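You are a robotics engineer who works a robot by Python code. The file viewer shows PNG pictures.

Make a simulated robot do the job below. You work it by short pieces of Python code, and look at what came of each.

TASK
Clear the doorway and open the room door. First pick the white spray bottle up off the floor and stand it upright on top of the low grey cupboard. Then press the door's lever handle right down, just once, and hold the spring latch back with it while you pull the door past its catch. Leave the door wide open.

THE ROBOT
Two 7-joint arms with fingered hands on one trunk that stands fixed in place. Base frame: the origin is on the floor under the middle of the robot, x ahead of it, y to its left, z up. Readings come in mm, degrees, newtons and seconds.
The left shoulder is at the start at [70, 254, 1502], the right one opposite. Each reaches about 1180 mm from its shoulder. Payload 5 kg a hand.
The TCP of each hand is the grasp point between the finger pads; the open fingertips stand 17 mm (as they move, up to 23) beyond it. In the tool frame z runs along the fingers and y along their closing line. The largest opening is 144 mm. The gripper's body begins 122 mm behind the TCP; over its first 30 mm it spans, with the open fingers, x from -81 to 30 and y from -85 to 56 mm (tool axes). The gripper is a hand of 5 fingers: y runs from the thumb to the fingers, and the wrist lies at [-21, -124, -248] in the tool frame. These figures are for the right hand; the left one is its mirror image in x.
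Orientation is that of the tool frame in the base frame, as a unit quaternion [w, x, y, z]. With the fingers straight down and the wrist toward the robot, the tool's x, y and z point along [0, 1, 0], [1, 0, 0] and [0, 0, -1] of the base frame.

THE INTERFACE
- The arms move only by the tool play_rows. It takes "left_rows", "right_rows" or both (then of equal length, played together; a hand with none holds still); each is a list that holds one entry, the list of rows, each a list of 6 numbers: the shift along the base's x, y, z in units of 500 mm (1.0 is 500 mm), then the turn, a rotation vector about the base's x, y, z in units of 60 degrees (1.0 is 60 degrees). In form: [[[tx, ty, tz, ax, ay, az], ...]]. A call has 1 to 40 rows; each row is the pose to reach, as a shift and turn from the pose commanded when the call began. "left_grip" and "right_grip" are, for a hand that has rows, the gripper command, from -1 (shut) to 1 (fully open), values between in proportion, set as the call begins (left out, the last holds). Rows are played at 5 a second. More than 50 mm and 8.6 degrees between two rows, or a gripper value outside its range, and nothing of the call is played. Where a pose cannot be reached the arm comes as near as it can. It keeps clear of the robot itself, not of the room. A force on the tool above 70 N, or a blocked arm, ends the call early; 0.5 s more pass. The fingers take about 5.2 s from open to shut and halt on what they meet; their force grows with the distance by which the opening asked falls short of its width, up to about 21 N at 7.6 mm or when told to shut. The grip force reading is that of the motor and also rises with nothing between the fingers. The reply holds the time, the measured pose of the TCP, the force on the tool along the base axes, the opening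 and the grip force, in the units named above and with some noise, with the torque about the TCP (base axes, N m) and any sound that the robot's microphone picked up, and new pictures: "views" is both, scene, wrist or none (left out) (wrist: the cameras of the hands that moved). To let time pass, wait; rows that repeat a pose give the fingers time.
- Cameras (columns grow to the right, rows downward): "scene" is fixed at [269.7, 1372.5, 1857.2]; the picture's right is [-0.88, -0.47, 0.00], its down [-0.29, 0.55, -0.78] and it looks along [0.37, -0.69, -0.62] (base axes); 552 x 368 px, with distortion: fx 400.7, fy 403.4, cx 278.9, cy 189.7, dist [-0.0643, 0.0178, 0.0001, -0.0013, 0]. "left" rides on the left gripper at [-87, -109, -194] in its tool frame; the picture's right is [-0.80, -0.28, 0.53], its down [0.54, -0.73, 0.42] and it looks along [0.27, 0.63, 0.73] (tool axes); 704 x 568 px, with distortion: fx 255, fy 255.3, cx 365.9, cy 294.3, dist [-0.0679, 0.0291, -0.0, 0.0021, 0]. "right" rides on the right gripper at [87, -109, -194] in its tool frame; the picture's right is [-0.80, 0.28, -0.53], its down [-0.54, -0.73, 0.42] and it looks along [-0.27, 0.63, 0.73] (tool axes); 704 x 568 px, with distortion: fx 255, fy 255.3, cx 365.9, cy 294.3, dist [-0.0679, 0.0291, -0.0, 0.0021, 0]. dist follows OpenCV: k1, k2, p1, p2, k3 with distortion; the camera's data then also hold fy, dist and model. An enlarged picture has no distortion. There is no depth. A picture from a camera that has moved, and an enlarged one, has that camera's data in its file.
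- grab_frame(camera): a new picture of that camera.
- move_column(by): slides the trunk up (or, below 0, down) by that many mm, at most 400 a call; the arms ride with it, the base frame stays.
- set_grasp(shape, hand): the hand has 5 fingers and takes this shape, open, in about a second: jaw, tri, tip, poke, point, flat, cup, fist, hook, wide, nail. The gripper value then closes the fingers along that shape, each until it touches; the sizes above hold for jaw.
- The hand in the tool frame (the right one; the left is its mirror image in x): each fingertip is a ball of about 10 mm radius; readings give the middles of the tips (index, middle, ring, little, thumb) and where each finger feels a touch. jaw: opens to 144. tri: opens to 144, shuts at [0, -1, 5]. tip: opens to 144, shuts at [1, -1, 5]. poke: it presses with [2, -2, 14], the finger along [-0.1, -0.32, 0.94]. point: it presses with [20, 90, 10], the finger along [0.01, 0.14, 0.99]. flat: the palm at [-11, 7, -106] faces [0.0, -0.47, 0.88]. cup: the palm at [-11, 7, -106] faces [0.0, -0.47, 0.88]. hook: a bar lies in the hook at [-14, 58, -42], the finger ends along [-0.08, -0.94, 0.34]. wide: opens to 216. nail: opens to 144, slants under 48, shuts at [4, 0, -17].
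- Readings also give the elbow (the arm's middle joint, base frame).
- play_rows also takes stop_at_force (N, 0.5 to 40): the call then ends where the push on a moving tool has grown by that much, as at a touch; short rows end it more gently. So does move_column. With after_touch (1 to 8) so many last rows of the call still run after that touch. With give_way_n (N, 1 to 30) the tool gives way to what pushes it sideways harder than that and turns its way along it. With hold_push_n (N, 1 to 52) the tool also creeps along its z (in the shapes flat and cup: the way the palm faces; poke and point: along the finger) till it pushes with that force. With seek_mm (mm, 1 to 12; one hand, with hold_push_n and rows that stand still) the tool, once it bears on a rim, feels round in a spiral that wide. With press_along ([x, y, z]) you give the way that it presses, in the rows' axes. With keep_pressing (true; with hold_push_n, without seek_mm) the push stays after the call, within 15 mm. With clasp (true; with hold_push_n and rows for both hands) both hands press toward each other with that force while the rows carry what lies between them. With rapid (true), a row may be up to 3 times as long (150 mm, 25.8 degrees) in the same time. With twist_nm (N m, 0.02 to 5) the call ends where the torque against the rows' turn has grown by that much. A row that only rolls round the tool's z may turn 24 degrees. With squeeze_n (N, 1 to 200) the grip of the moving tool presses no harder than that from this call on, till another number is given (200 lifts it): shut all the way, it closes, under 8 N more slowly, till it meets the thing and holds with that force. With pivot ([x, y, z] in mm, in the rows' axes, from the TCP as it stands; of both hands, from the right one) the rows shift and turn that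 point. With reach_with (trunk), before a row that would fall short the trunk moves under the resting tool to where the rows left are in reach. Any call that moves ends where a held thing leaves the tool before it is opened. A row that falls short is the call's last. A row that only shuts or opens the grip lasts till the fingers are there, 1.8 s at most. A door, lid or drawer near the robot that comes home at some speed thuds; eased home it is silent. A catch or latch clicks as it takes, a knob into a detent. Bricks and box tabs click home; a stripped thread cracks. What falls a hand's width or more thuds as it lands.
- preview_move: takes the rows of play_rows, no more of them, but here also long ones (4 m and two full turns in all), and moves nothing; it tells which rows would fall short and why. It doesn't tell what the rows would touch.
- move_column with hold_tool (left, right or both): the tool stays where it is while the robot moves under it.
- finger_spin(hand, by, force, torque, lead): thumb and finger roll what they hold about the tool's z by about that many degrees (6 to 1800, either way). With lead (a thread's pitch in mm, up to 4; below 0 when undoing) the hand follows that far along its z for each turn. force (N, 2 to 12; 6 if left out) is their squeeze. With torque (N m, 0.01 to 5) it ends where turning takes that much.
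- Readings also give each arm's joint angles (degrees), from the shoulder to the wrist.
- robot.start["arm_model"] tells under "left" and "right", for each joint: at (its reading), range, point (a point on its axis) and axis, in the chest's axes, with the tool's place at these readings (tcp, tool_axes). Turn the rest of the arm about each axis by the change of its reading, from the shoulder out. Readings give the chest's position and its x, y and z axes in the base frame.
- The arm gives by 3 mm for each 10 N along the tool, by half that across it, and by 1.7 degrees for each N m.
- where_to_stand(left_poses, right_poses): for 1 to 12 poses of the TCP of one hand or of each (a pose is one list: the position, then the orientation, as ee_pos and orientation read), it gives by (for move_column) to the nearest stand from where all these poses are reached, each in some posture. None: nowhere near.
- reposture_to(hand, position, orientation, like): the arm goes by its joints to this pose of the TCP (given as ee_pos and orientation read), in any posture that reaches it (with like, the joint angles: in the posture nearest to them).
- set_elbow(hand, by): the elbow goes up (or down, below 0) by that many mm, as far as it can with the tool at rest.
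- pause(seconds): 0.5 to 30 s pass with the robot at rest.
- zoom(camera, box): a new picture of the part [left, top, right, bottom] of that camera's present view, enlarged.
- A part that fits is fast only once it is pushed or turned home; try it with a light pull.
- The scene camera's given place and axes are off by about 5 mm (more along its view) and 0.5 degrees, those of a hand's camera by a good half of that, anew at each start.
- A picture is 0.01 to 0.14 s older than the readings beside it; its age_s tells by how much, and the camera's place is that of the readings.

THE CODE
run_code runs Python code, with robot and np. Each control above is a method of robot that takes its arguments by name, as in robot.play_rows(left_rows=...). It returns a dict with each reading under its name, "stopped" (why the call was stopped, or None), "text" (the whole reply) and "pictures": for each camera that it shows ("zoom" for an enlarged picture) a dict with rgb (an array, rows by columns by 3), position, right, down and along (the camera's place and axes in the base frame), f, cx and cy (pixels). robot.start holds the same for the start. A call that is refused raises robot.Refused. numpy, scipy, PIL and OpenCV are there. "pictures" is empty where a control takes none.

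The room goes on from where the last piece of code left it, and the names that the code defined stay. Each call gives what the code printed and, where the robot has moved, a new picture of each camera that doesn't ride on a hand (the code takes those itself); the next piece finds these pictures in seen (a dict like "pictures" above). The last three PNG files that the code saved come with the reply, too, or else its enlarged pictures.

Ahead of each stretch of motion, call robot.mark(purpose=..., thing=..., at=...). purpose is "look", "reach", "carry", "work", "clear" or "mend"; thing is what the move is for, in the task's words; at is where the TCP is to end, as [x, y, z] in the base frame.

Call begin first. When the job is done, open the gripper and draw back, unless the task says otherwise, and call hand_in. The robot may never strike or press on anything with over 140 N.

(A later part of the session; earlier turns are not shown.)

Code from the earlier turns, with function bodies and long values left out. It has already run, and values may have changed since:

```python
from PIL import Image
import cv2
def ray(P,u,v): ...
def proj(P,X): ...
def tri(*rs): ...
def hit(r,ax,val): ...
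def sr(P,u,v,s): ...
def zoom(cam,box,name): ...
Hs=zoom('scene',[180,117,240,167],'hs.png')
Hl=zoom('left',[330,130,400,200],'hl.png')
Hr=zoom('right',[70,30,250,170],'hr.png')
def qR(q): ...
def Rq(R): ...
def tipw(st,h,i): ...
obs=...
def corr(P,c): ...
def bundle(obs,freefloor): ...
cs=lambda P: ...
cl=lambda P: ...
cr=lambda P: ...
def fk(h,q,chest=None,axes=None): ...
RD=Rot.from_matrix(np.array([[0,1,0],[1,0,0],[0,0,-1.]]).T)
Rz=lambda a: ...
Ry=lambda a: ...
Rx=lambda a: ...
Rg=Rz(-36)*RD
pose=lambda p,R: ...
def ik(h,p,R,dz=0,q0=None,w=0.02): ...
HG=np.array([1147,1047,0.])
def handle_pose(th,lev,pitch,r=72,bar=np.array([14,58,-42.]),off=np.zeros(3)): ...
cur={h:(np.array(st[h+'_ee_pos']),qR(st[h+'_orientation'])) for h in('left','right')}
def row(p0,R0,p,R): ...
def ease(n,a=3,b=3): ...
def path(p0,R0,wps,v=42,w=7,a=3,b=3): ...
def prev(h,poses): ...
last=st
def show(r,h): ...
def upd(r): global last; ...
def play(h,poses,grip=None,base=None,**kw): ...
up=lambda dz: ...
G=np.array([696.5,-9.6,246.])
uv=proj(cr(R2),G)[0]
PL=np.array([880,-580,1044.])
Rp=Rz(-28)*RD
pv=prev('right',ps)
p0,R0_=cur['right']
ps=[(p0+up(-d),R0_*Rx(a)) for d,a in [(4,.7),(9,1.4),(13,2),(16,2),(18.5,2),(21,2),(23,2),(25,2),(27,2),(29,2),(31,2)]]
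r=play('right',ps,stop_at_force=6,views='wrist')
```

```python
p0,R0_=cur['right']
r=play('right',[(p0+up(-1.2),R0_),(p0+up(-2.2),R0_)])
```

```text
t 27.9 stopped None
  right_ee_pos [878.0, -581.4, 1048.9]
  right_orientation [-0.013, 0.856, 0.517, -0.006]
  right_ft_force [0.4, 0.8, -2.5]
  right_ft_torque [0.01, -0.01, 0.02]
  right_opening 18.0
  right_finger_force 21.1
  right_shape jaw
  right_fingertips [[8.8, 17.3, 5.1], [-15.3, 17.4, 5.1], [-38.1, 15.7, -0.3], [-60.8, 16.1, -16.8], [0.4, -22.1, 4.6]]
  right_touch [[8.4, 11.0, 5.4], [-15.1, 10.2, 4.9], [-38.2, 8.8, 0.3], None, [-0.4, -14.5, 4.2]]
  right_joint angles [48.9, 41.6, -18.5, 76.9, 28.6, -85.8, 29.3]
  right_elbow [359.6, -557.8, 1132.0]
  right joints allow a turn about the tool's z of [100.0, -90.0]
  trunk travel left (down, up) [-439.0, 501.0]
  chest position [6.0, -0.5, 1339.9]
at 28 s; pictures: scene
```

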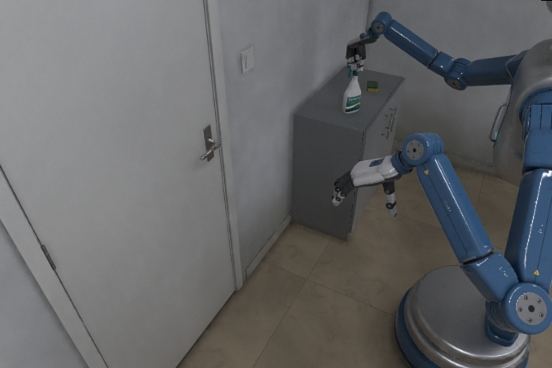

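```python
RE=np.array([660,-520,1130.])
robot.mark(purpose='clear',thing='white spray bottle',at=RE.tolist())
p0,R0_=cur['right']
mk=lambda:path(*cur['right'],[(cur['right'][0]+[-3,1,60],Rp),(RE,Rz(-15)*Ry(-15)*RD)],v=40,a=4,b=3)
pv=prev('right',mk())
r=play('right',[cur['right']],grip=-0.15)
if 'every row is in reach' in pv['text']:
    r=play('right',mk(),grip=1,views='wrist')
    R6=r['pictures']['right'];Image.fromarray(R6['rgb']).save('r6.png')
S6=zoom('scene',[300,45,405,125],'s6.png')
```

```text
every row is in reach
right fingertips at the last pose, as now bent (base frame): [[681.0, -516.0, 1127.0], [673.0, -539.0, 1127.0], [665.0, -561.0, 1131.0], [655.0, -582.0, 1148.0], [641.0, -515.0, 1118.0]]
t 31.1 stopped None
  right_ee_pos [877.7, -582.5, 1048.0]
  right_orientation [-0.012, 0.856, 0.516, -0.007]
  right_ft_force [-0.3, -0.2, -0.5]
  right_mean force [0.36, 0.03, -0.98]
  right_ft_torque [0.02, 0.0, 0.0]
  right_opening 60.2
  right_finger_force 0.0
  right_shape jaw
  right_fingertips [[8.6, 40.2, 4.8], [-16.8, 41.6, 6.0], [-39.1, 40.5, 1.5], [-60.0, 43.8, -17.7], [-0.1, -41.8, 3.4]]
  right_joint angles [49.0, 41.6, -18.6, 76.7, 28.5, -85.8, 29.3]
  right_elbow [361.0, -558.5, 1133.1]
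  right joints allow a turn about the tool's z of [100.0, -90.0]
  trunk travel left (down, up) [-439.0, 501.0]
  chest position [5.6, -0.3, 1339.9]
t 33.7 stopped None
  right_ee_pos [660.3, -519.5, 1126.7]
  right_orientation [0.104, 0.788, 0.602, 0.081]
  right_ft_force [0.9, 0.8, 0.1]
  right_ft_torque [-0.02, 0.03, -0.01]
  right_opening 143.9
  right_finger_force 0.0
  right_shape jaw
  right_fingertips [[8.8, 82.1, 4.8], [-15.8, 82.3, 5.7], [-39.4, 83.0, -0.4], [-60.2, 75.4, -25.2], [-0.2, -83.0, 3.6]]
  right_joint angles [9.1, 57.1, 10.2, 126.7, 37.4, -83.7, 37.1]
  right_elbow [144.6, -648.3, 1101.1]
  right joints allow a turn about the tool's z of [50.0, -220.0]
  trunk travel left (down, up) [-439.0, 501.0]
  chest position [3.9, -0.8, 1340.7]
s6.png (372, 552, 3) {'position': array([ 269.7, 1372.5, 1857.2]), 'right': array([-0.882, -0.471,  0.   ]), 'down': array([-0.292,  0.547, -0.785]), 'along': array([ 0.37 , -0.692, -0.62 ]), 'f': 1828.3, 'cx': -64.6, 'cy': 665.8, 'age_s': 0.045}
at 34 s; pictures: scene, r6.png, s6.png
```

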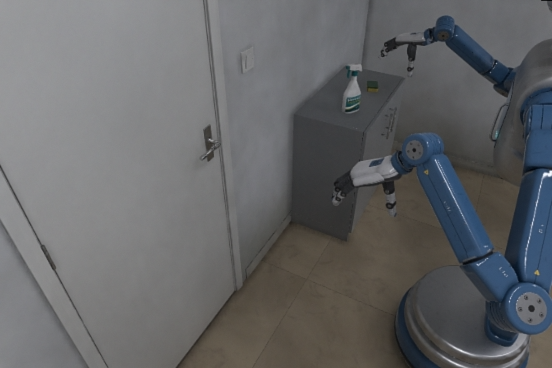

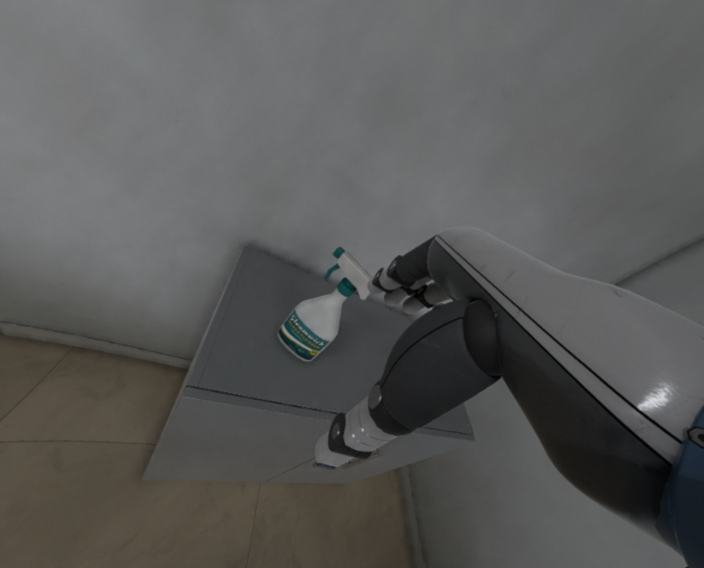

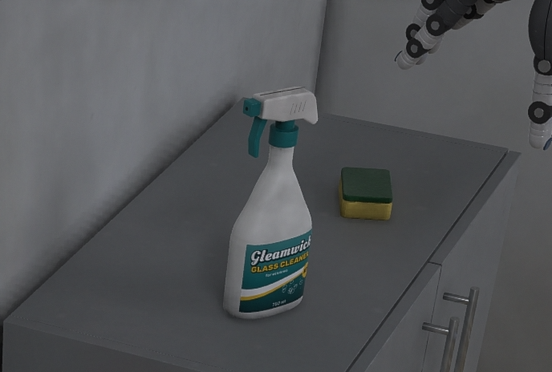

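```python
p,R=handle_pose(0,0,28);print(p)
robot.mark(purpose='reach',thing="door's lever handle",at=p.round(0).tolist())
r=robot.set_grasp(shape='hook',hand='left');upd(r);show(r,'left')
S7=zoom('scene',[322,135,432,210],'s7.png')
L7=robot.grab_frame(camera='left')['pictures']['left'];Image.fromarray(L7['rgb']).resize((1408,1136),Image.LANCZOS).save('l7.png')
K7=zoom('left',[250,190,420,330],'k7.png')
```

```text
[1066.507  381.     959.687]
t 35.3 stopped None
  left_ee_pos [478.4, 429.9, 1051.9]
  left_orientation [0.0, 0.706, 0.708, -0.002]
  left_ft_force [-0.7, -0.2, 0.7]
  left_ft_torque [-0.01, -0.02, -0.02]
  left_opening 39.9
  left_finger_force 0.1
  left_shape hook
  left_fingertips [[-11.7, 47.9, -23.5], [14.4, 55.3, -12.1], [40.0, 48.9, -20.9], [66.1, 35.5, -38.7], [-70.6, 68.5, -59.2]]
  left_joint angles [-13.9, 52.3, 26.8, 144.1, 52.8, -92.1, 28.7]
  left_elbow [34.2, 632.5, 1068.6]
  trunk travel left (down, up) [-439.0, 501.0]
  chest position [3.9, -0.9, 1340.7]
s7.png (372, 552, 3) {'position': array([ 269.7, 1372.5, 1857.2]), 'right': array([-0.882, -0.471,  0.   ]), 'down': array([-0.292,  0.547, -0.785]), 'along': array([ 0.37 , -0.692, -0.62 ]), 'f': 1979.4, 'cx': -213.3, 'cy': 271.6, 'age_s': 0.014}
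k7.png (570, 704, 3) {'position': array([ 369.8,  343. , 1246.9]), 'right': array([-0.286, -0.797, -0.532]), 'down': array([-0.727,  0.542, -0.421]), 'along': array([ 0.624,  0.266, -0.735]), 'f': 1015.8, 'cx': 480.0, 'cy': 425.1, 'age_s': 0.042}
at 35 s; pictures: scene, s7.png, l7.png, k7.png
```

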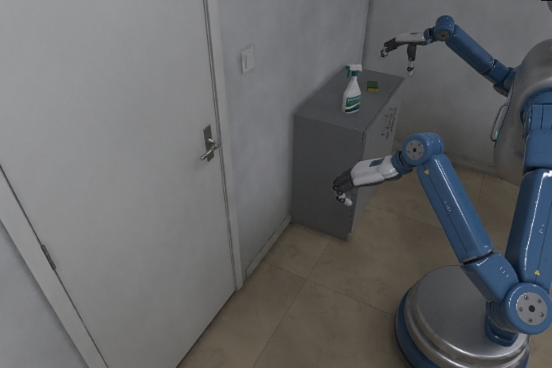

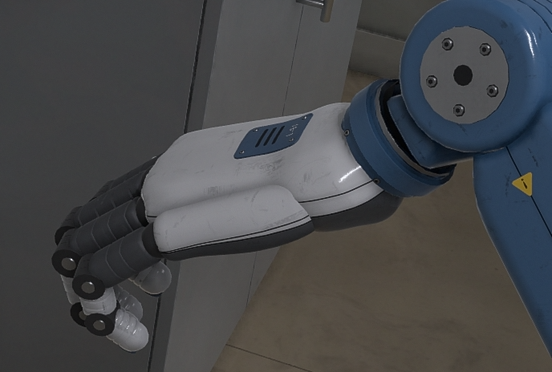

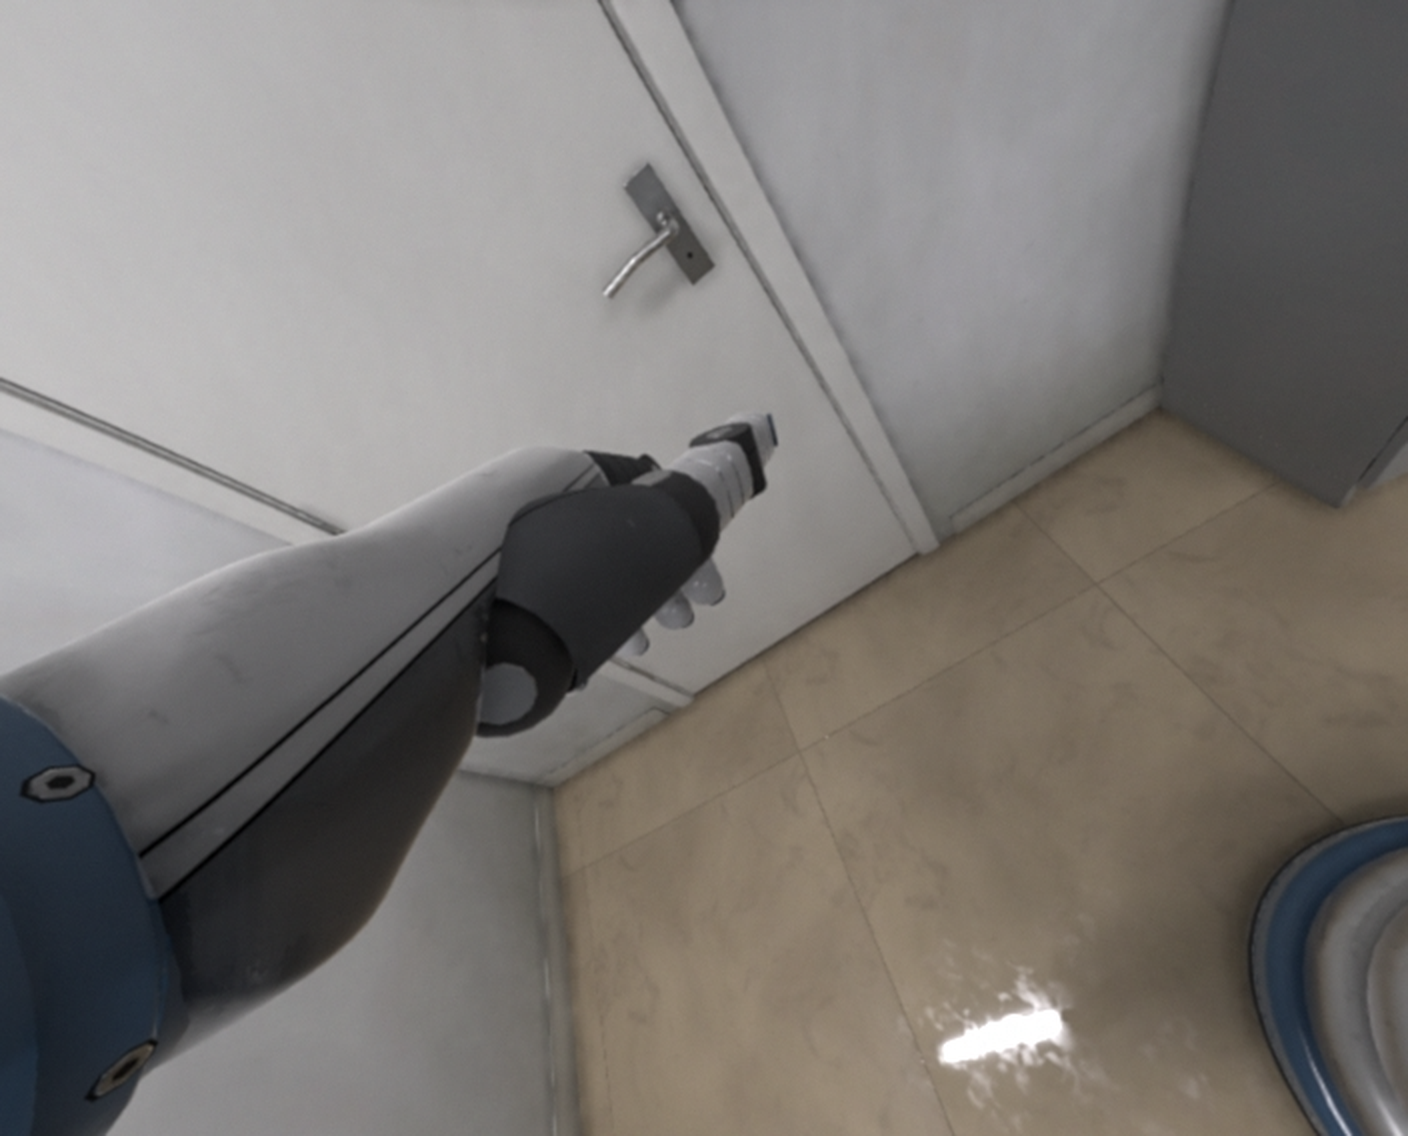

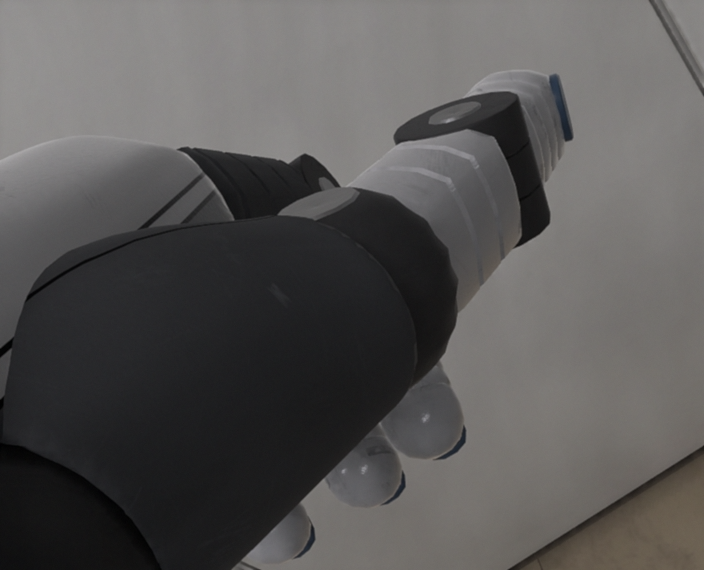

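```python
S8=zoom('scene',[326,168,380,210],'s8.png')
Image.fromarray(S8['rgb']).resize((1104,744),Image.LANCZOS).point(lambda v:min(255,int(v*1.6))).save('s8.png')
H7=zoom('left',[295,78,365,152],'h7.png')
print(proj(cs(S8),[tipw(last,'left',i) for i in range(5)])*2)
pL,RL=cur['left']
def tl(P,u,v,x):
    o,d=ray(P,u,v);o=RL.inv().apply(o-pL);d=RL.inv().apply(d);return hit((o,d),0,x)
def un(p): 
    a=np.array(p[1:])-[7,-106];return np.array([p[0],a@[.882,.471],a@[-.471,.882]])
for n,u,v,x in [('l tip',137,340,66),('l DIP',100,325,75),('l PIP',90,287,75),('l MCP',160,245,70),('r PIP',67,262,50)]:
    t=tl(cs(S7),u,v,x);print(n,t,un(t))
```

```text
s8.png (372, 552, 3) {'position': array([ 269.7, 1372.5, 1857.2]), 'right': array([-0.882, -0.471,  0.   ]), 'down': array([-0.292,  0.547, -0.785]), 'along': array([ 0.37 , -0.692, -0.62 ]), 'f': 3560.7, 'cx': -385.0, 'cy': 192.1, 'age_s': 0.014}
h7.png (570, 704, 3) {'position': array([ 369.8,  343. , 1246.9]), 'right': array([-0.286, -0.797, -0.532]), 'down': array([-0.727,  0.542, -0.421]), 'along': array([ 0.624,  0.266, -0.735]), 'f': 1822.6, 'cx': 621.0, 'cy': 1604.9, 'age_s': 0.042}
[[553.914 406.456]
 [452.768 529.933]
 [439.911 587.864]
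 [471.435 621.637]
 [581.467  28.759]]
l tip [ 66.     32.244 -38.124] [66.    54.235 47.977]
l DIP [ 75.     52.877 -48.196] [75.    67.689 29.375]
l PIP [ 75.     61.598 -73.538] [75.    63.445  2.916]
l MCP [  70.      25.729 -114.097] [ 70.     12.705 -15.963]
r PIP [ 50.     85.211 -65.579] [50.    88.021 -1.186]
at 35 s; pictures: s8.png, h7.png
```

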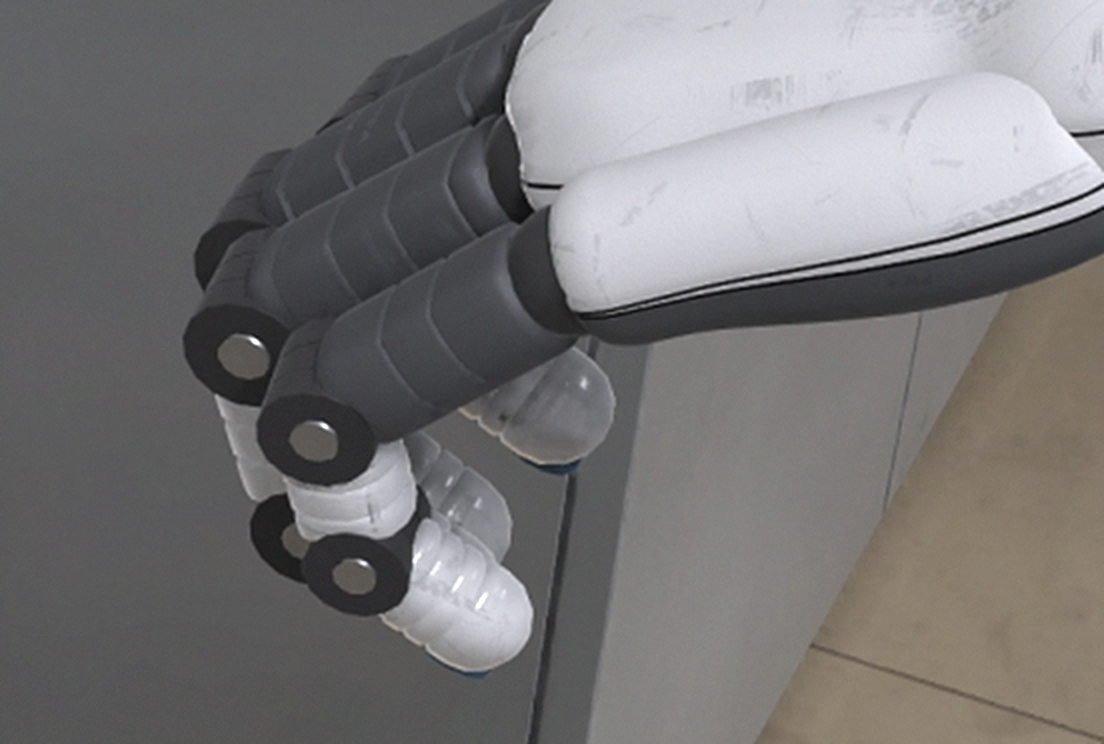

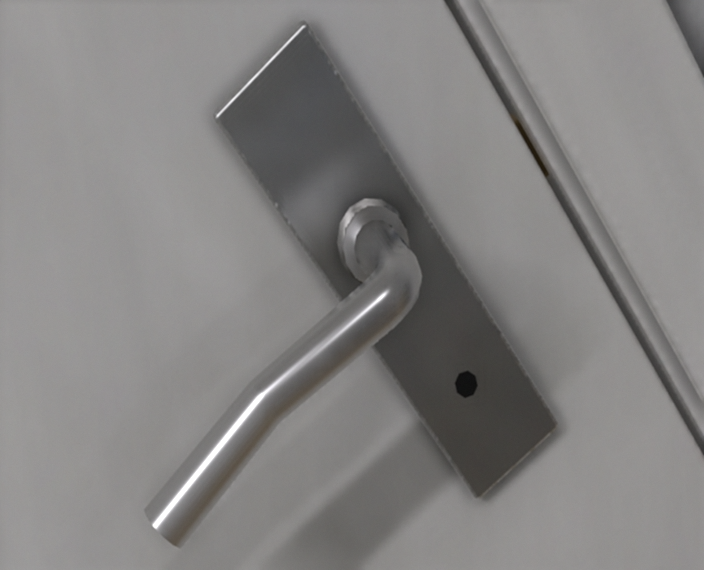

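```python
for n,u,v in [('ptl',217,117),('ptr',305,25),('pbr',557,426),('pbl',478,497),('key',466,384),('tip',161,531)]:obs[n].append(('l',H7,u,v))
obs['F_cross'].append(('l',L7,549,291))
C,D=bundle(obs,False)
print('kink',tri(ray(cl(H7),264,403),ray(cl(Hl),262,383),ray(cr(Hr),200,197),ray(cs(Hs),281,252)))
for x in(1094,1100):print(hit(ray(cl(H7),264,403),0,x),hit(ray(cl(Hl),262,383),0,x),hit(ray(cr(Hr),200,197),0,x),hit(ray(cs(Hs),281,252),0,x))
for x in(1094,1100):print(hit(ray(cl(H7),357,320),0,x),hit(ray(cl(Hl),352,316),0,x),hit(ray(cr(Hr),345,313),0,x),hit(ray(cs(Hs),325,218),0,x))
print('rose',tri(ray(cs(Hs),272,174),ray(cl(Hl),357,227),ray(cr(Hr),456,298),ray(cl(H7),373,240)))
for n,u,v,x in [('l tip',481,621,66),('l DIP',354,576,75),('l PIP',313,439,75),('l MCP',560,265,66),('r PIP',243,356,50),('r DIP',303,539,50)]:
    t=tl(cs(S8),(u-9)/2,v/2,x);print(n,t,un(t))
print('door latch edge',[hit(ray(cl(H7),*p),0,1155) for p in [(447,0),(533,148),(704,450)]],[hit(ray(cr(Hr),*p),0,1155) for p in [(653,0),(579,565)]])
```

```text
cost 37.50229992561828 154 
 [[ 1.544  6.66  11.521 -0.312 -0.389 -0.292]
 [-0.682  0.028  2.367  0.109  0.092  0.113]
 [-2.666 -7.102  3.345 -0.039  0.498 -0.417]] 0.01535067239457786
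bf [722.558  16.061 269.948]
bb [684.11  -37.156 267.373]
F_cross [840.895 -12.868   0.159]
F_wall [1144.191  -12.769    0.179]
F_cup [ 843.674 -403.127   -0.009]
F_frame [1147.451  247.404   -0.036]
F_frame2 [1145.788  198.405   -0.155]
ptl [1153.543  342.487 1078.654]
ptr [1153.129  302.947 1079.109]
pbr [1153.446  302.26   931.645]
pbl [1153.02   342.356  931.866]
key [1151.626  322.311  965.661]
sw1 [1139.615   63.28  1243.555]
sw2 [1139.533    1.732 1243.629]
sw3 [1138.2     53.671 1216.018]
tip [1102.698  438.597 1017.089]
thl [ 396.529  430.429 1207.607]
thr [ 747.837  -82.153 1170.815]
noz [732.431  30.804 259.084]
kink (array([1097.319,  384.364, 1025.116]), [2.1, 0.2, 1.6, 1.2])
[1094.     382.15  1025.837] [1094.     384.038 1027.057] [1094.     382.923 1028.242] [1094.     389.874 1028.391]
[1100.     382.465 1024.013] [1100.     384.352 1023.941] [1100.     389.018 1022.73 ] [1100.     382.75  1022.441]
[1094.     341.439 1024.383] [1094.     343.76  1024.236] [1094.     327.338 1024.628] [1094.     352.5   1027.539]
[1100.     341.416 1022.547] [1100.     343.74  1021.096] [1100.     332.526 1019.057] [1100.     345.104 1021.583]
rose (array([1149.644,  322.635, 1021.423]), [0.4, 0.9, 0.3, 1.4])
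l tip [ 66.     37.475 -38.969] [66.    58.451 44.767]
l DIP [ 75.     56.85  -47.539] [75.    71.503 28.083]
l PIP [ 75.     66.373 -72.544] [75.    68.125  1.543]
l MCP [  66.      32.757 -114.004] [ 66.     18.948 -19.191]
r PIP [ 50.     87.858 -64.008] [50.    91.095 -1.048]
r DIP [ 50.     74.042 -30.127] [50.    94.867 35.343]
door latch edge [array([1155.   ,  259.617, 1055.69 ]), array([1155.   ,  258.844, 1006.262]), array([1155.   ,  258.434,  885.825])] [array([1155.   ,  258.187, 1177.581]), array([1155.   ,  256.96 ,  920.846])]
at 35 s; pictures: none, as the robot has not moved
```

```python
def nu(x,u,n): return np.array([x,7+.882*u-.471*n,-106+.471*u+.882*n])
F={'i':[(-10,31,-22,12),(-11,87,-1,11.5),(-11.5,91,35,10.5),(-11.7,75,53.4,10)],
   'm':[(14,36,-22,12),(14,98,0,11.5),(14.4,103,40,10.5),(14.4,86.8,60,10)],
   'r':[(37,33,-22,12),(39,89.5,-1,11.5),(40,93.5,36,10.5),(40,77,55.3,10)],
   'l':[(60,19,-19,12),(64,66,2,11.5),(65.5,70,29,10.5),(66,56.8,46,10)],
   't':[(-25,-60,5,21),(-50,15,9,16),(-62,50,11,14),(-70.6,76.3,12.3,11)]}
FS={}
for k,v in F.items():
    a=np.array([np.r_[nu(*p[:3]),p[3]] for p in v])
    FS[k]=np.concatenate([np.linspace(a[i],a[i+1],25) for i in range(3)])
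LV=np.array([[1152,322.5,1021],[1112,322.5,1021],[1103,326,1021],[1099,336,1021.5],[1098,384,1024.5],[1101,438.5,1017.5]])
LS=np.concatenate([np.linspace(LV[i],LV[i+1],30) for i in range(5)])
def clear(p,R):
    out={};dm=1e9
    for k,a in FS.items():
        W=R.apply(a[:,:3])+p
        d=np.linalg.norm(W[:,None]-LS[None],axis=2).min(1)-9
        e=W[:,1]>438.5
        rad=np.maximum(np.hypot(W[:,0]-1101,W[:,2]-1017.5)-9,0)
        d=np.where(e,np.hypot(rad,W[:,1]-438.5),d)
        out[k]=round(float((d-a[:,3]).min()),1);dm=min(dm,(1156.5-W[:,0]-a[:,3]).min())
    out['door']=round(float(dm),1);return out
BAR=np.array([1099,402,1022.5])
def hookpose(u,n,phi,roll=14,dy=0,yaw=0):
    R=Rz(yaw)*Rx(-roll)*Ry(-(28.1-phi))*RD
    return BAR+[0,dy,0]-R.apply(nu(14.4,u,n)),R
for n in (95,85,75,65,55,45,35,28,22,18):
    for phi in (-10,-20,-30,-40):
        best=max(((min(clear(*hookpose(u,n,phi)).values()),u) for u in range(30,90)))
        print(n,phi,best,clear(*hookpose(best[1],n,phi)))
```

```text
95 -10 (19.1, 66) {'i': 26.7, 'm': 21.7, 'r': 19.1, 'l': 31.8, 't': 77.7, 'door': 20.1}
95 -20 (22.3, 57) {'i': 29.5, 'm': 26.9, 'r': 22.3, 'l': 31.0, 't': 76.0, 'door': 22.6}
95 -30 (26.9, 48) {'i': 33.7, 'm': 33.1, 'r': 27.3, 'l': 31.7, 't': 74.1, 'door': 26.9}
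95 -40 (33.1, 39) {'i': 39.0, 'm': 40.1, 'r': 33.1, 'l': 33.8, 't': 72.1, 'door': 33.3}
85 -10 (12.0, 60) {'i': 19.4, 'm': 17.6, 'r': 12.0, 'l': 22.0, 't': 67.6, 'door': 12.5}
85 -20 (15.4, 53) {'i': 22.9, 'm': 23.0, 'r': 15.9, 'l': 22.1, 't': 66.1, 'door': 15.4}
85 -30 (20.1, 46) {'i': 27.2, 'm': 28.7, 'r': 20.6, 'l': 23.2, 't': 64.3, 'door': 20.1}
85 -40 (25.6, 38) {'i': 32.8, 'm': 35.7, 'r': 26.7, 'l': 25.6, 't': 62.3, 'door': 26.1}
75 -10 (6.6, 56) {'i': 13.4, 'm': 15.2, 'r': 6.6, 'l': 13.9, 't': 57.6, 'door': 6.8}
75 -20 (10.1, 51) {'i': 16.8, 'm': 19.8, 'r': 10.4, 'l': 14.3, 't': 56.3, 'door': 10.1}
75 -30 (14.4, 46) {'i': 20.6, 'm': 24.4, 'r': 14.4, 'l': 15.3, 't': 54.7, 'door': 15.1}
75 -40 (18.4, 37) {'i': 28.0, 'm': 32.8, 'r': 22.2, 'l': 18.4, 't': 52.6, 'door': 18.9}
65 -10 (3.1, 54) {'i': 8.4, 'm': 14.2, 'r': 3.3, 'l': 8.4, 't': 47.9, 'door': 3.1}
65 -20 (5.8, 51) {'i': 11.2, 'm': 17.1, 'r': 5.8, 'l': 8.6, 't': 46.8, 'door': 6.7}
65 -30 (9.5, 46) {'i': 15.7, 'm': 22.0, 'r': 10.3, 'l': 9.5, 't': 45.1, 'door': 10.1}
65 -40 (12.5, 37) {'i': 24.1, 'm': 30.9, 'r': 18.9, 'l': 12.5, 't': 42.9, 'door': 12.5}
55 -10 (1.4, 54) {'i': 4.4, 'm': 14.2, 'r': 2.3, 'l': 5.8, 't': 38.5, 'door': 1.4}
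55 -20 (3.8, 52) {'i': 6.9, 'm': 16.1, 'r': 3.8, 'l': 6.0, 't': 37.3, 'door': 4.2}
55 -30 (6.5, 48) {'i': 11.2, 'm': 20.1, 'r': 7.4, 'l': 6.5, 't': 35.7, 'door': 6.9}
55 -40 (8.0, 40) {'i': 19.3, 'm': 28.0, 'r': 15.0, 'l': 8.0, 't': 33.4, 'door': 8.4}
45 -10 (1.6, 56) {'i': 2.0, 'm': 15.2, 'r': 4.0, 'l': 3.4, 't': 29.2, 'door': 1.6}
45 -20 (3.5, 55) {'i': 3.8, 'm': 16.1, 'r': 4.3, 'l': 3.5, 't': 28.1, 'door': 3.6}
45 -30 (4.1, 51) {'i': 8.5, 'm': 19.8, 'r': 7.3, 'l': 4.1, 't': 26.4, 'door': 4.5}
45 -40 (5.2, 45) {'i': 14.9, 'm': 25.3, 'r': 12.3, 'l': 5.2, 't': 24.2, 'door': 5.8}
35 -10 (2.5, 59) {'i': 3.0, 'm': 18.2, 'r': 7.9, 'l': 2.5, 't': 20.0, 'door': 2.8}
35 -20 (2.6, 58) {'i': 4.9, 'm': 19.0, 'r': 8.1, 'l': 2.6, 't': 18.9, 'door': 3.0}
35 -30 (2.9, 55) {'i': 8.3, 'm': 21.4, 'r': 9.9, 'l': 2.9, 't': 17.1, 'door': 2.9}
35 -40 (3.6, 51) {'i': 12.7, 'm': 24.6, 'r': 12.5, 'l': 3.6, 't': 15.0, 'door': 4.0}
28 -10 (2.4, 60) {'i': 6.6, 'm': 18.5, 'r': 10.4, 'l': 2.4, 't': 13.6, 'door': 2.6}
28 -20 (2.4, 60) {'i': 7.7, 'm': 18.5, 'r': 10.0, 'l': 2.4, 't': 12.5, 'door': 2.5}
28 -30 (2.7, 59) {'i': 9.4, 'm': 18.9, 'r': 10.7, 'l': 2.7, 't': 10.9, 'door': 2.9}
28 -40 (3.3, 56) {'i': 12.7, 'm': 19.9, 'r': 13.1, 'l': 3.3, 't': 8.7, 'door': 3.3}
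22 -10 (2.0, 61) {'i': 9.7, 'm': 12.5, 'r': 7.9, 'l': 2.0, 't': 8.4, 'door': 2.5}
22 -20 (2.1, 62) {'i': 10.0, 'm': 12.2, 'r': 7.3, 'l': 2.1, 't': 7.4, 'door': 2.3}
22 -30 (2.4, 62) {'i': 10.6, 'm': 12.2, 'r': 7.0, 'l': 2.4, 't': 5.8, 'door': 2.5}
22 -40 (2.9, 61) {'i': 11.8, 'm': 12.6, 'r': 7.8, 'l': 2.9, 't': 3.8, 'door': 3.3}
18 -10 (1.6, 61) {'i': 9.7, 'm': 8.8, 'r': 4.2, 'l': 1.6, 't': 4.8, 'door': 1.8}
18 -20 (1.6, 63) {'i': 8.7, 'm': 8.1, 'r': 3.7, 'l': 1.6, 't': 4.1, 'door': 1.9}
18 -30 (1.7, 64) {'i': 8.1, 'm': 7.9, 'r': 3.7, 'l': 1.7, 't': 2.6, 'door': 2.2}
18 -40 (1.3, 67) {'i': 5.5, 'm': 6.9, 'r': 1.3, 'l': 1.5, 't': 1.3, 'door': 5.3}
at 35 s; pictures: none, as the robot has not moved
```

```python
PH,RO,DY=-28,16,2.5
hp=lambda u,n:hookpose(u,n,PH,RO,DY)
ENT=[(45,90),(47,75),(49,65),(52,55),(56,45),(60,35),(63,28),(65,22),(66,18)]
for u,n in ENT:print(u,n,hp(u,n)[0].round(1),clear(*hp(u,n)))
pre,Rh=hp(45,90)
app=path(*cur['left'],[(pre+[-130,0,22],Rh),(pre,Rh)],v=46,a=3,b=5)
print(len(app),[min(clear(*x).values()) for x in app[-8:]])
PV=np.array([1099,322.5,1021.])
def moved(pose,lev,th):
    p,R=pose;p=PV+Rx(-lev).apply(p-PV);return HG+Rz(-th).apply(p-HG),Rz(-th)*Rx(-lev)*R
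g=hp(66,15)
seq=app[3::4]+[app[-1],g]+[moved(g,l,0) for l in(15,30,40,50,55)]+[moved(g,50,t) for t in(4,8)]+[moved(g,25,13)]+[moved(g,0,t) for t in(18,25,30,35,40,45,50,55)]+[moved((pre,Rh),0,55)]
prev('left',seq)
q=last['left_joint angles']
for p,R in seq:
    q,e,pts=ik('left',p,R,-161,q);print(p.round(0),q.round(0),round(e,1),pts[3].round(0),pts[5].round(0))
```

```text
45 90 [1101.1  388.8 1020.1] {'i': 32.5, 'm': 32.3, 'r': 24.2, 'l': 28.5, 't': 70.4, 'door': 19.3}
47 75 [1106.4  384.9 1006.5] {'i': 20.6, 'm': 23.4, 'r': 12.9, 'l': 16.8, 't': 56.4, 'door': 14.0}
49 65 [1109.3  382.2  997.1] {'i': 13.6, 'm': 19.1, 'r': 7.0, 'l': 11.3, 't': 47.1, 'door': 11.1}
52 55 [1111.4  379.4  987.3] {'i': 7.7, 'm': 16.1, 'r': 3.1, 'l': 8.4, 't': 37.9, 'door': 9.0}
56 45 [1112.5  376.5  977. ] {'i': 3.7, 'm': 15.1, 'r': 3.0, 'l': 5.5, 't': 28.8, 'door': 7.9}
60 35 [1113.7  373.5  966.7] {'i': 4.0, 'm': 17.3, 'r': 6.2, 'l': 4.7, 't': 19.7, 'door': 6.7}
63 28 [1114.3  371.4  959.4] {'i': 6.0, 'm': 17.7, 'r': 6.3, 'l': 4.5, 't': 13.4, 'door': 6.1}
65 22 [1115.4  369.7  953.4] {'i': 8.0, 'm': 11.5, 'r': 3.6, 'l': 4.1, 't': 8.0, 'door': 5.0}
66 18 [1116.4  368.6  949.6] {'i': 6.5, 'm': 7.4, 'r': 2.1, 'l': 3.6, 't': 4.6, 'door': 4.0}
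19 [167.4, 127.7, 89.4, 57.3, 37.8, 27.1, 23.6, 19.3]
every row is in reach
left fingertips at the last pose, as now bent (base frame): [[588.0, 703.0, 1074.0], [617.0, 706.0, 1067.0], [629.0, 729.0, 1059.0], [637.0, 762.0, 1051.0], [539.0, 692.0, 1126.0]]
[ 563.  418. 1052.] [-11.  44.  21. 140.  40. -77.  27.] 0.0 [  42.  591. 1015.] [ 375.  450. 1254.]
[ 729.  400. 1050.] [ -1.  28.  10. 125.  22. -47.  22.] 0.0 [101. 480. 930.] [ 472.  436. 1150.]
[ 905.  390. 1045.] [ 16.  19.   3.  99.  17. -23.  17.] 0.0 [225. 410. 926.] [ 630.  421. 1079.]
[1062.  389. 1028.] [36. 19. -7. 67. 20. -9. 16.] 0.0 [ 358.  400. 1000.] [ 787.  419. 1056.]
[1101.  389. 1020.] [ 42.  19. -12.  56.  22.  -3.  16.] 0.0 [ 393.  400. 1033.] [ 826.  419. 1048.]
[1118.  368.  947.] [ 45.  16. -17.  42.  21.   8.  18.] 0.0 [ 416.  375. 1047.] [842. 398. 975.]
[1118.  347.  938.] [ 46.  15. -18.  39.  27.  10.  27.] 0.0 [ 419.  364. 1046.] [842. 384. 957.]
[1118.  325.  934.] [ 46.  13. -18.  37.  32.  12.  36.] 0.0 [ 421.  351. 1045.] [842. 365. 943.]
[1118.  310.  935.] [ 46.  12. -18.  36.  36.  12.  41.] 0.0 [ 422.  342. 1043.] [842. 351. 937.]
[1118.  295.  939.] [ 45.  11. -17.  36.  39.  12.  47.] 0.0 [ 422.  332. 1041.] [842. 336. 934.]
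[1118.  288.  941.] [ 45.  10. -17.  37.  41.  12.  49.] 0.0 [ 422.  327. 1040.] [842. 328. 933.]
[1065.  299.  939.] [ 36.  15. -15.  53.  40.   5.  47.] 0.0 [364. 367. 993.] [794. 359. 934.]
[1013.  306.  939.] [ 29.  21. -18.  64.  42.   3.  51.] 0.0 [316. 414. 974.] [746. 385. 934.]
[958. 357. 935.] [ 26.  35. -27.  72.  36.   6.  47.] 0.0 [ 272.  512. 1004.] [698. 457. 947.]
[909. 410. 947.] [ 25.  47. -33.  78.  28.  12.  41.] 0.0 [ 235.  587. 1053.] [657. 524. 975.]
[833. 444. 947.] [ 20.  59. -37.  83.  28.  22.  49.] 0.0 [ 187.  644. 1106.] [597. 588. 975.]
[782. 473. 947.] [ 18.  65. -40.  83.  27.  31.  54.] 0.0 [ 161.  671. 1144.] [559. 637. 975.]
[734. 507. 947.] [ 15.  71. -42.  81.  25.  41.  58.] 0.0 [ 142.  689. 1178.] [525. 690. 975.]
[688. 546. 947.] [ 14.  74. -43.  77.  23.  52.  62.] 0.0 [ 130.  699. 1202.] [497. 746. 975.]
[646. 587. 947.] [ 13.  76. -45.  71.  20.  63.  66.] 0.0 [ 126.  703. 1215.] [473. 804. 975.]
[608. 633. 947.] [ 15.  76. -46.  62.  15.  75.  70.] 0.0 [ 129.  702. 1212.] [454. 863. 975.]
[574. 681. 947.] [ 19.  73. -48.  49.   9.  89.  75.] 0.0 [ 147.  694. 1195.] [441. 924. 975.]
[ 582.  707. 1020.] [ 22.  77. -46.  51.   9.  89.  80.] 0.0 [ 141.  706. 1232.] [ 448.  950. 1048.]
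at 35 s; pictures: scene
```

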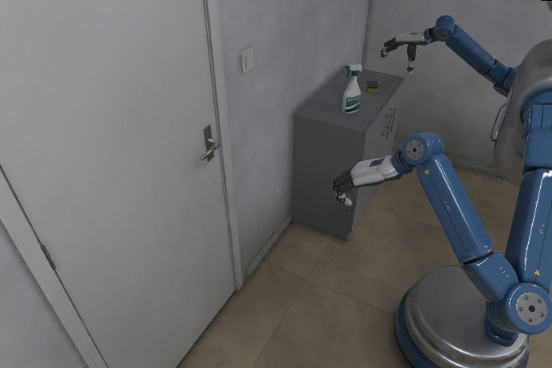

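```python
r=play('left',app,views='wrist')
L8=r['pictures']['left'];Image.fromarray(L8['rgb']).resize((1408,1136),Image.LANCZOS).save('l8.png')
print(clear(*cur['left']),cur['left'][0]-pre,np.degrees((cur['left'][1]*Rh.inv()).as_rotvec()))
def big(Z,name,pts=None,c=None,s=2,gain=1.3):
    im=np.array(Image.fromarray(Z['rgb']).resize((Z['rgb'].shape[1]*s,Z['rgb'].shape[0]*s),Image.LANCZOS).point(lambda v:min(255,int(v*gain))))
    if pts is not None:
        for u,v in (proj(c(Z),pts)+.5)*s-.5:cv2.circle(im,(int(u),int(v)),3,(255,0,0),-1)
    Image.fromarray(im).save(name)
tips=lambda:[tipw(last,'left',i) for i in range(5)]
uv=proj(cl(L8),[1110,370,1030])[0]
H8=zoom('left',[int(uv[0]-90),int(uv[1]-75),int(uv[0]+90),int(uv[1]+75)],'h8.png');big(H8,'h8.png',list(LV)+tips()+[D[k] for k in('ptl','ptr','pbr','pbl','key')],cl)
S9=zoom('scene',[185,120,251,166],'s9.png');big(S9,'s9.png',list(LV)+tips(),cs)
```

```text
t 40.3 stopped None
  left_ee_pos [1099.1, 387.7, 1020.4]
  left_orientation [0.416, 0.573, 0.663, 0.244]
  left_ft_force [-0.2, 0.5, -0.3]
  left_ft_torque [-0.01, -0.02, 0.0]
  left_opening 39.9
  left_finger_force 0.0
  left_shape hook
  left_fingertips [[-10.7, 47.2, -23.7], [13.8, 52.0, -15.1], [40.9, 43.8, -21.5], [65.7, 29.7, -43.1], [-70.5, 69.0, -59.1]]
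  left_joint angles [40.8, 19.4, -11.6, 58.7, 20.0, -4.2, 18.1]
  left_elbow [388.1, 401.8, 1027.3]
  left joints allow a turn about the tool's z of [80.0, -40.0]
  trunk travel left (down, up) [-439.0, 501.0]
  chest position [6.3, -1.2, 1341.1]
{'i': 32.2, 'm': 31.7, 'r': 24.1, 'l': 28.5, 't': 71.7, 'door': 21.3} [-2.005 -1.14   0.27 ] [ 0.225 -0.117 -0.102]
h8.png (570, 704, 3) {'position': array([ 877.3,  309.8, 1061.3]), 'right': array([ 0.285, -0.911, -0.298]), 'down': array([-0.051,  0.296, -0.954]), 'along': array([0.957, 0.287, 0.038]), 'f': 951.3, 'cx': 268.0, 'cy': 136.7, 'age_s': 0.033}
s9.png (372, 552, 3) {'position': array([ 269.7, 1372.5, 1857.2]), 'right': array([-0.882, -0.471,  0.   ]), 'down': array([-0.292,  0.547, -0.785]), 'along': array([ 0.37 , -0.692, -0.62 ]), 'f': 3240.6, 'cx': 770.1, 'cy': 562.7, 'age_s': 0.038}
at 40 s; pictures: scene, l8.png, h8.png, s9.png
```

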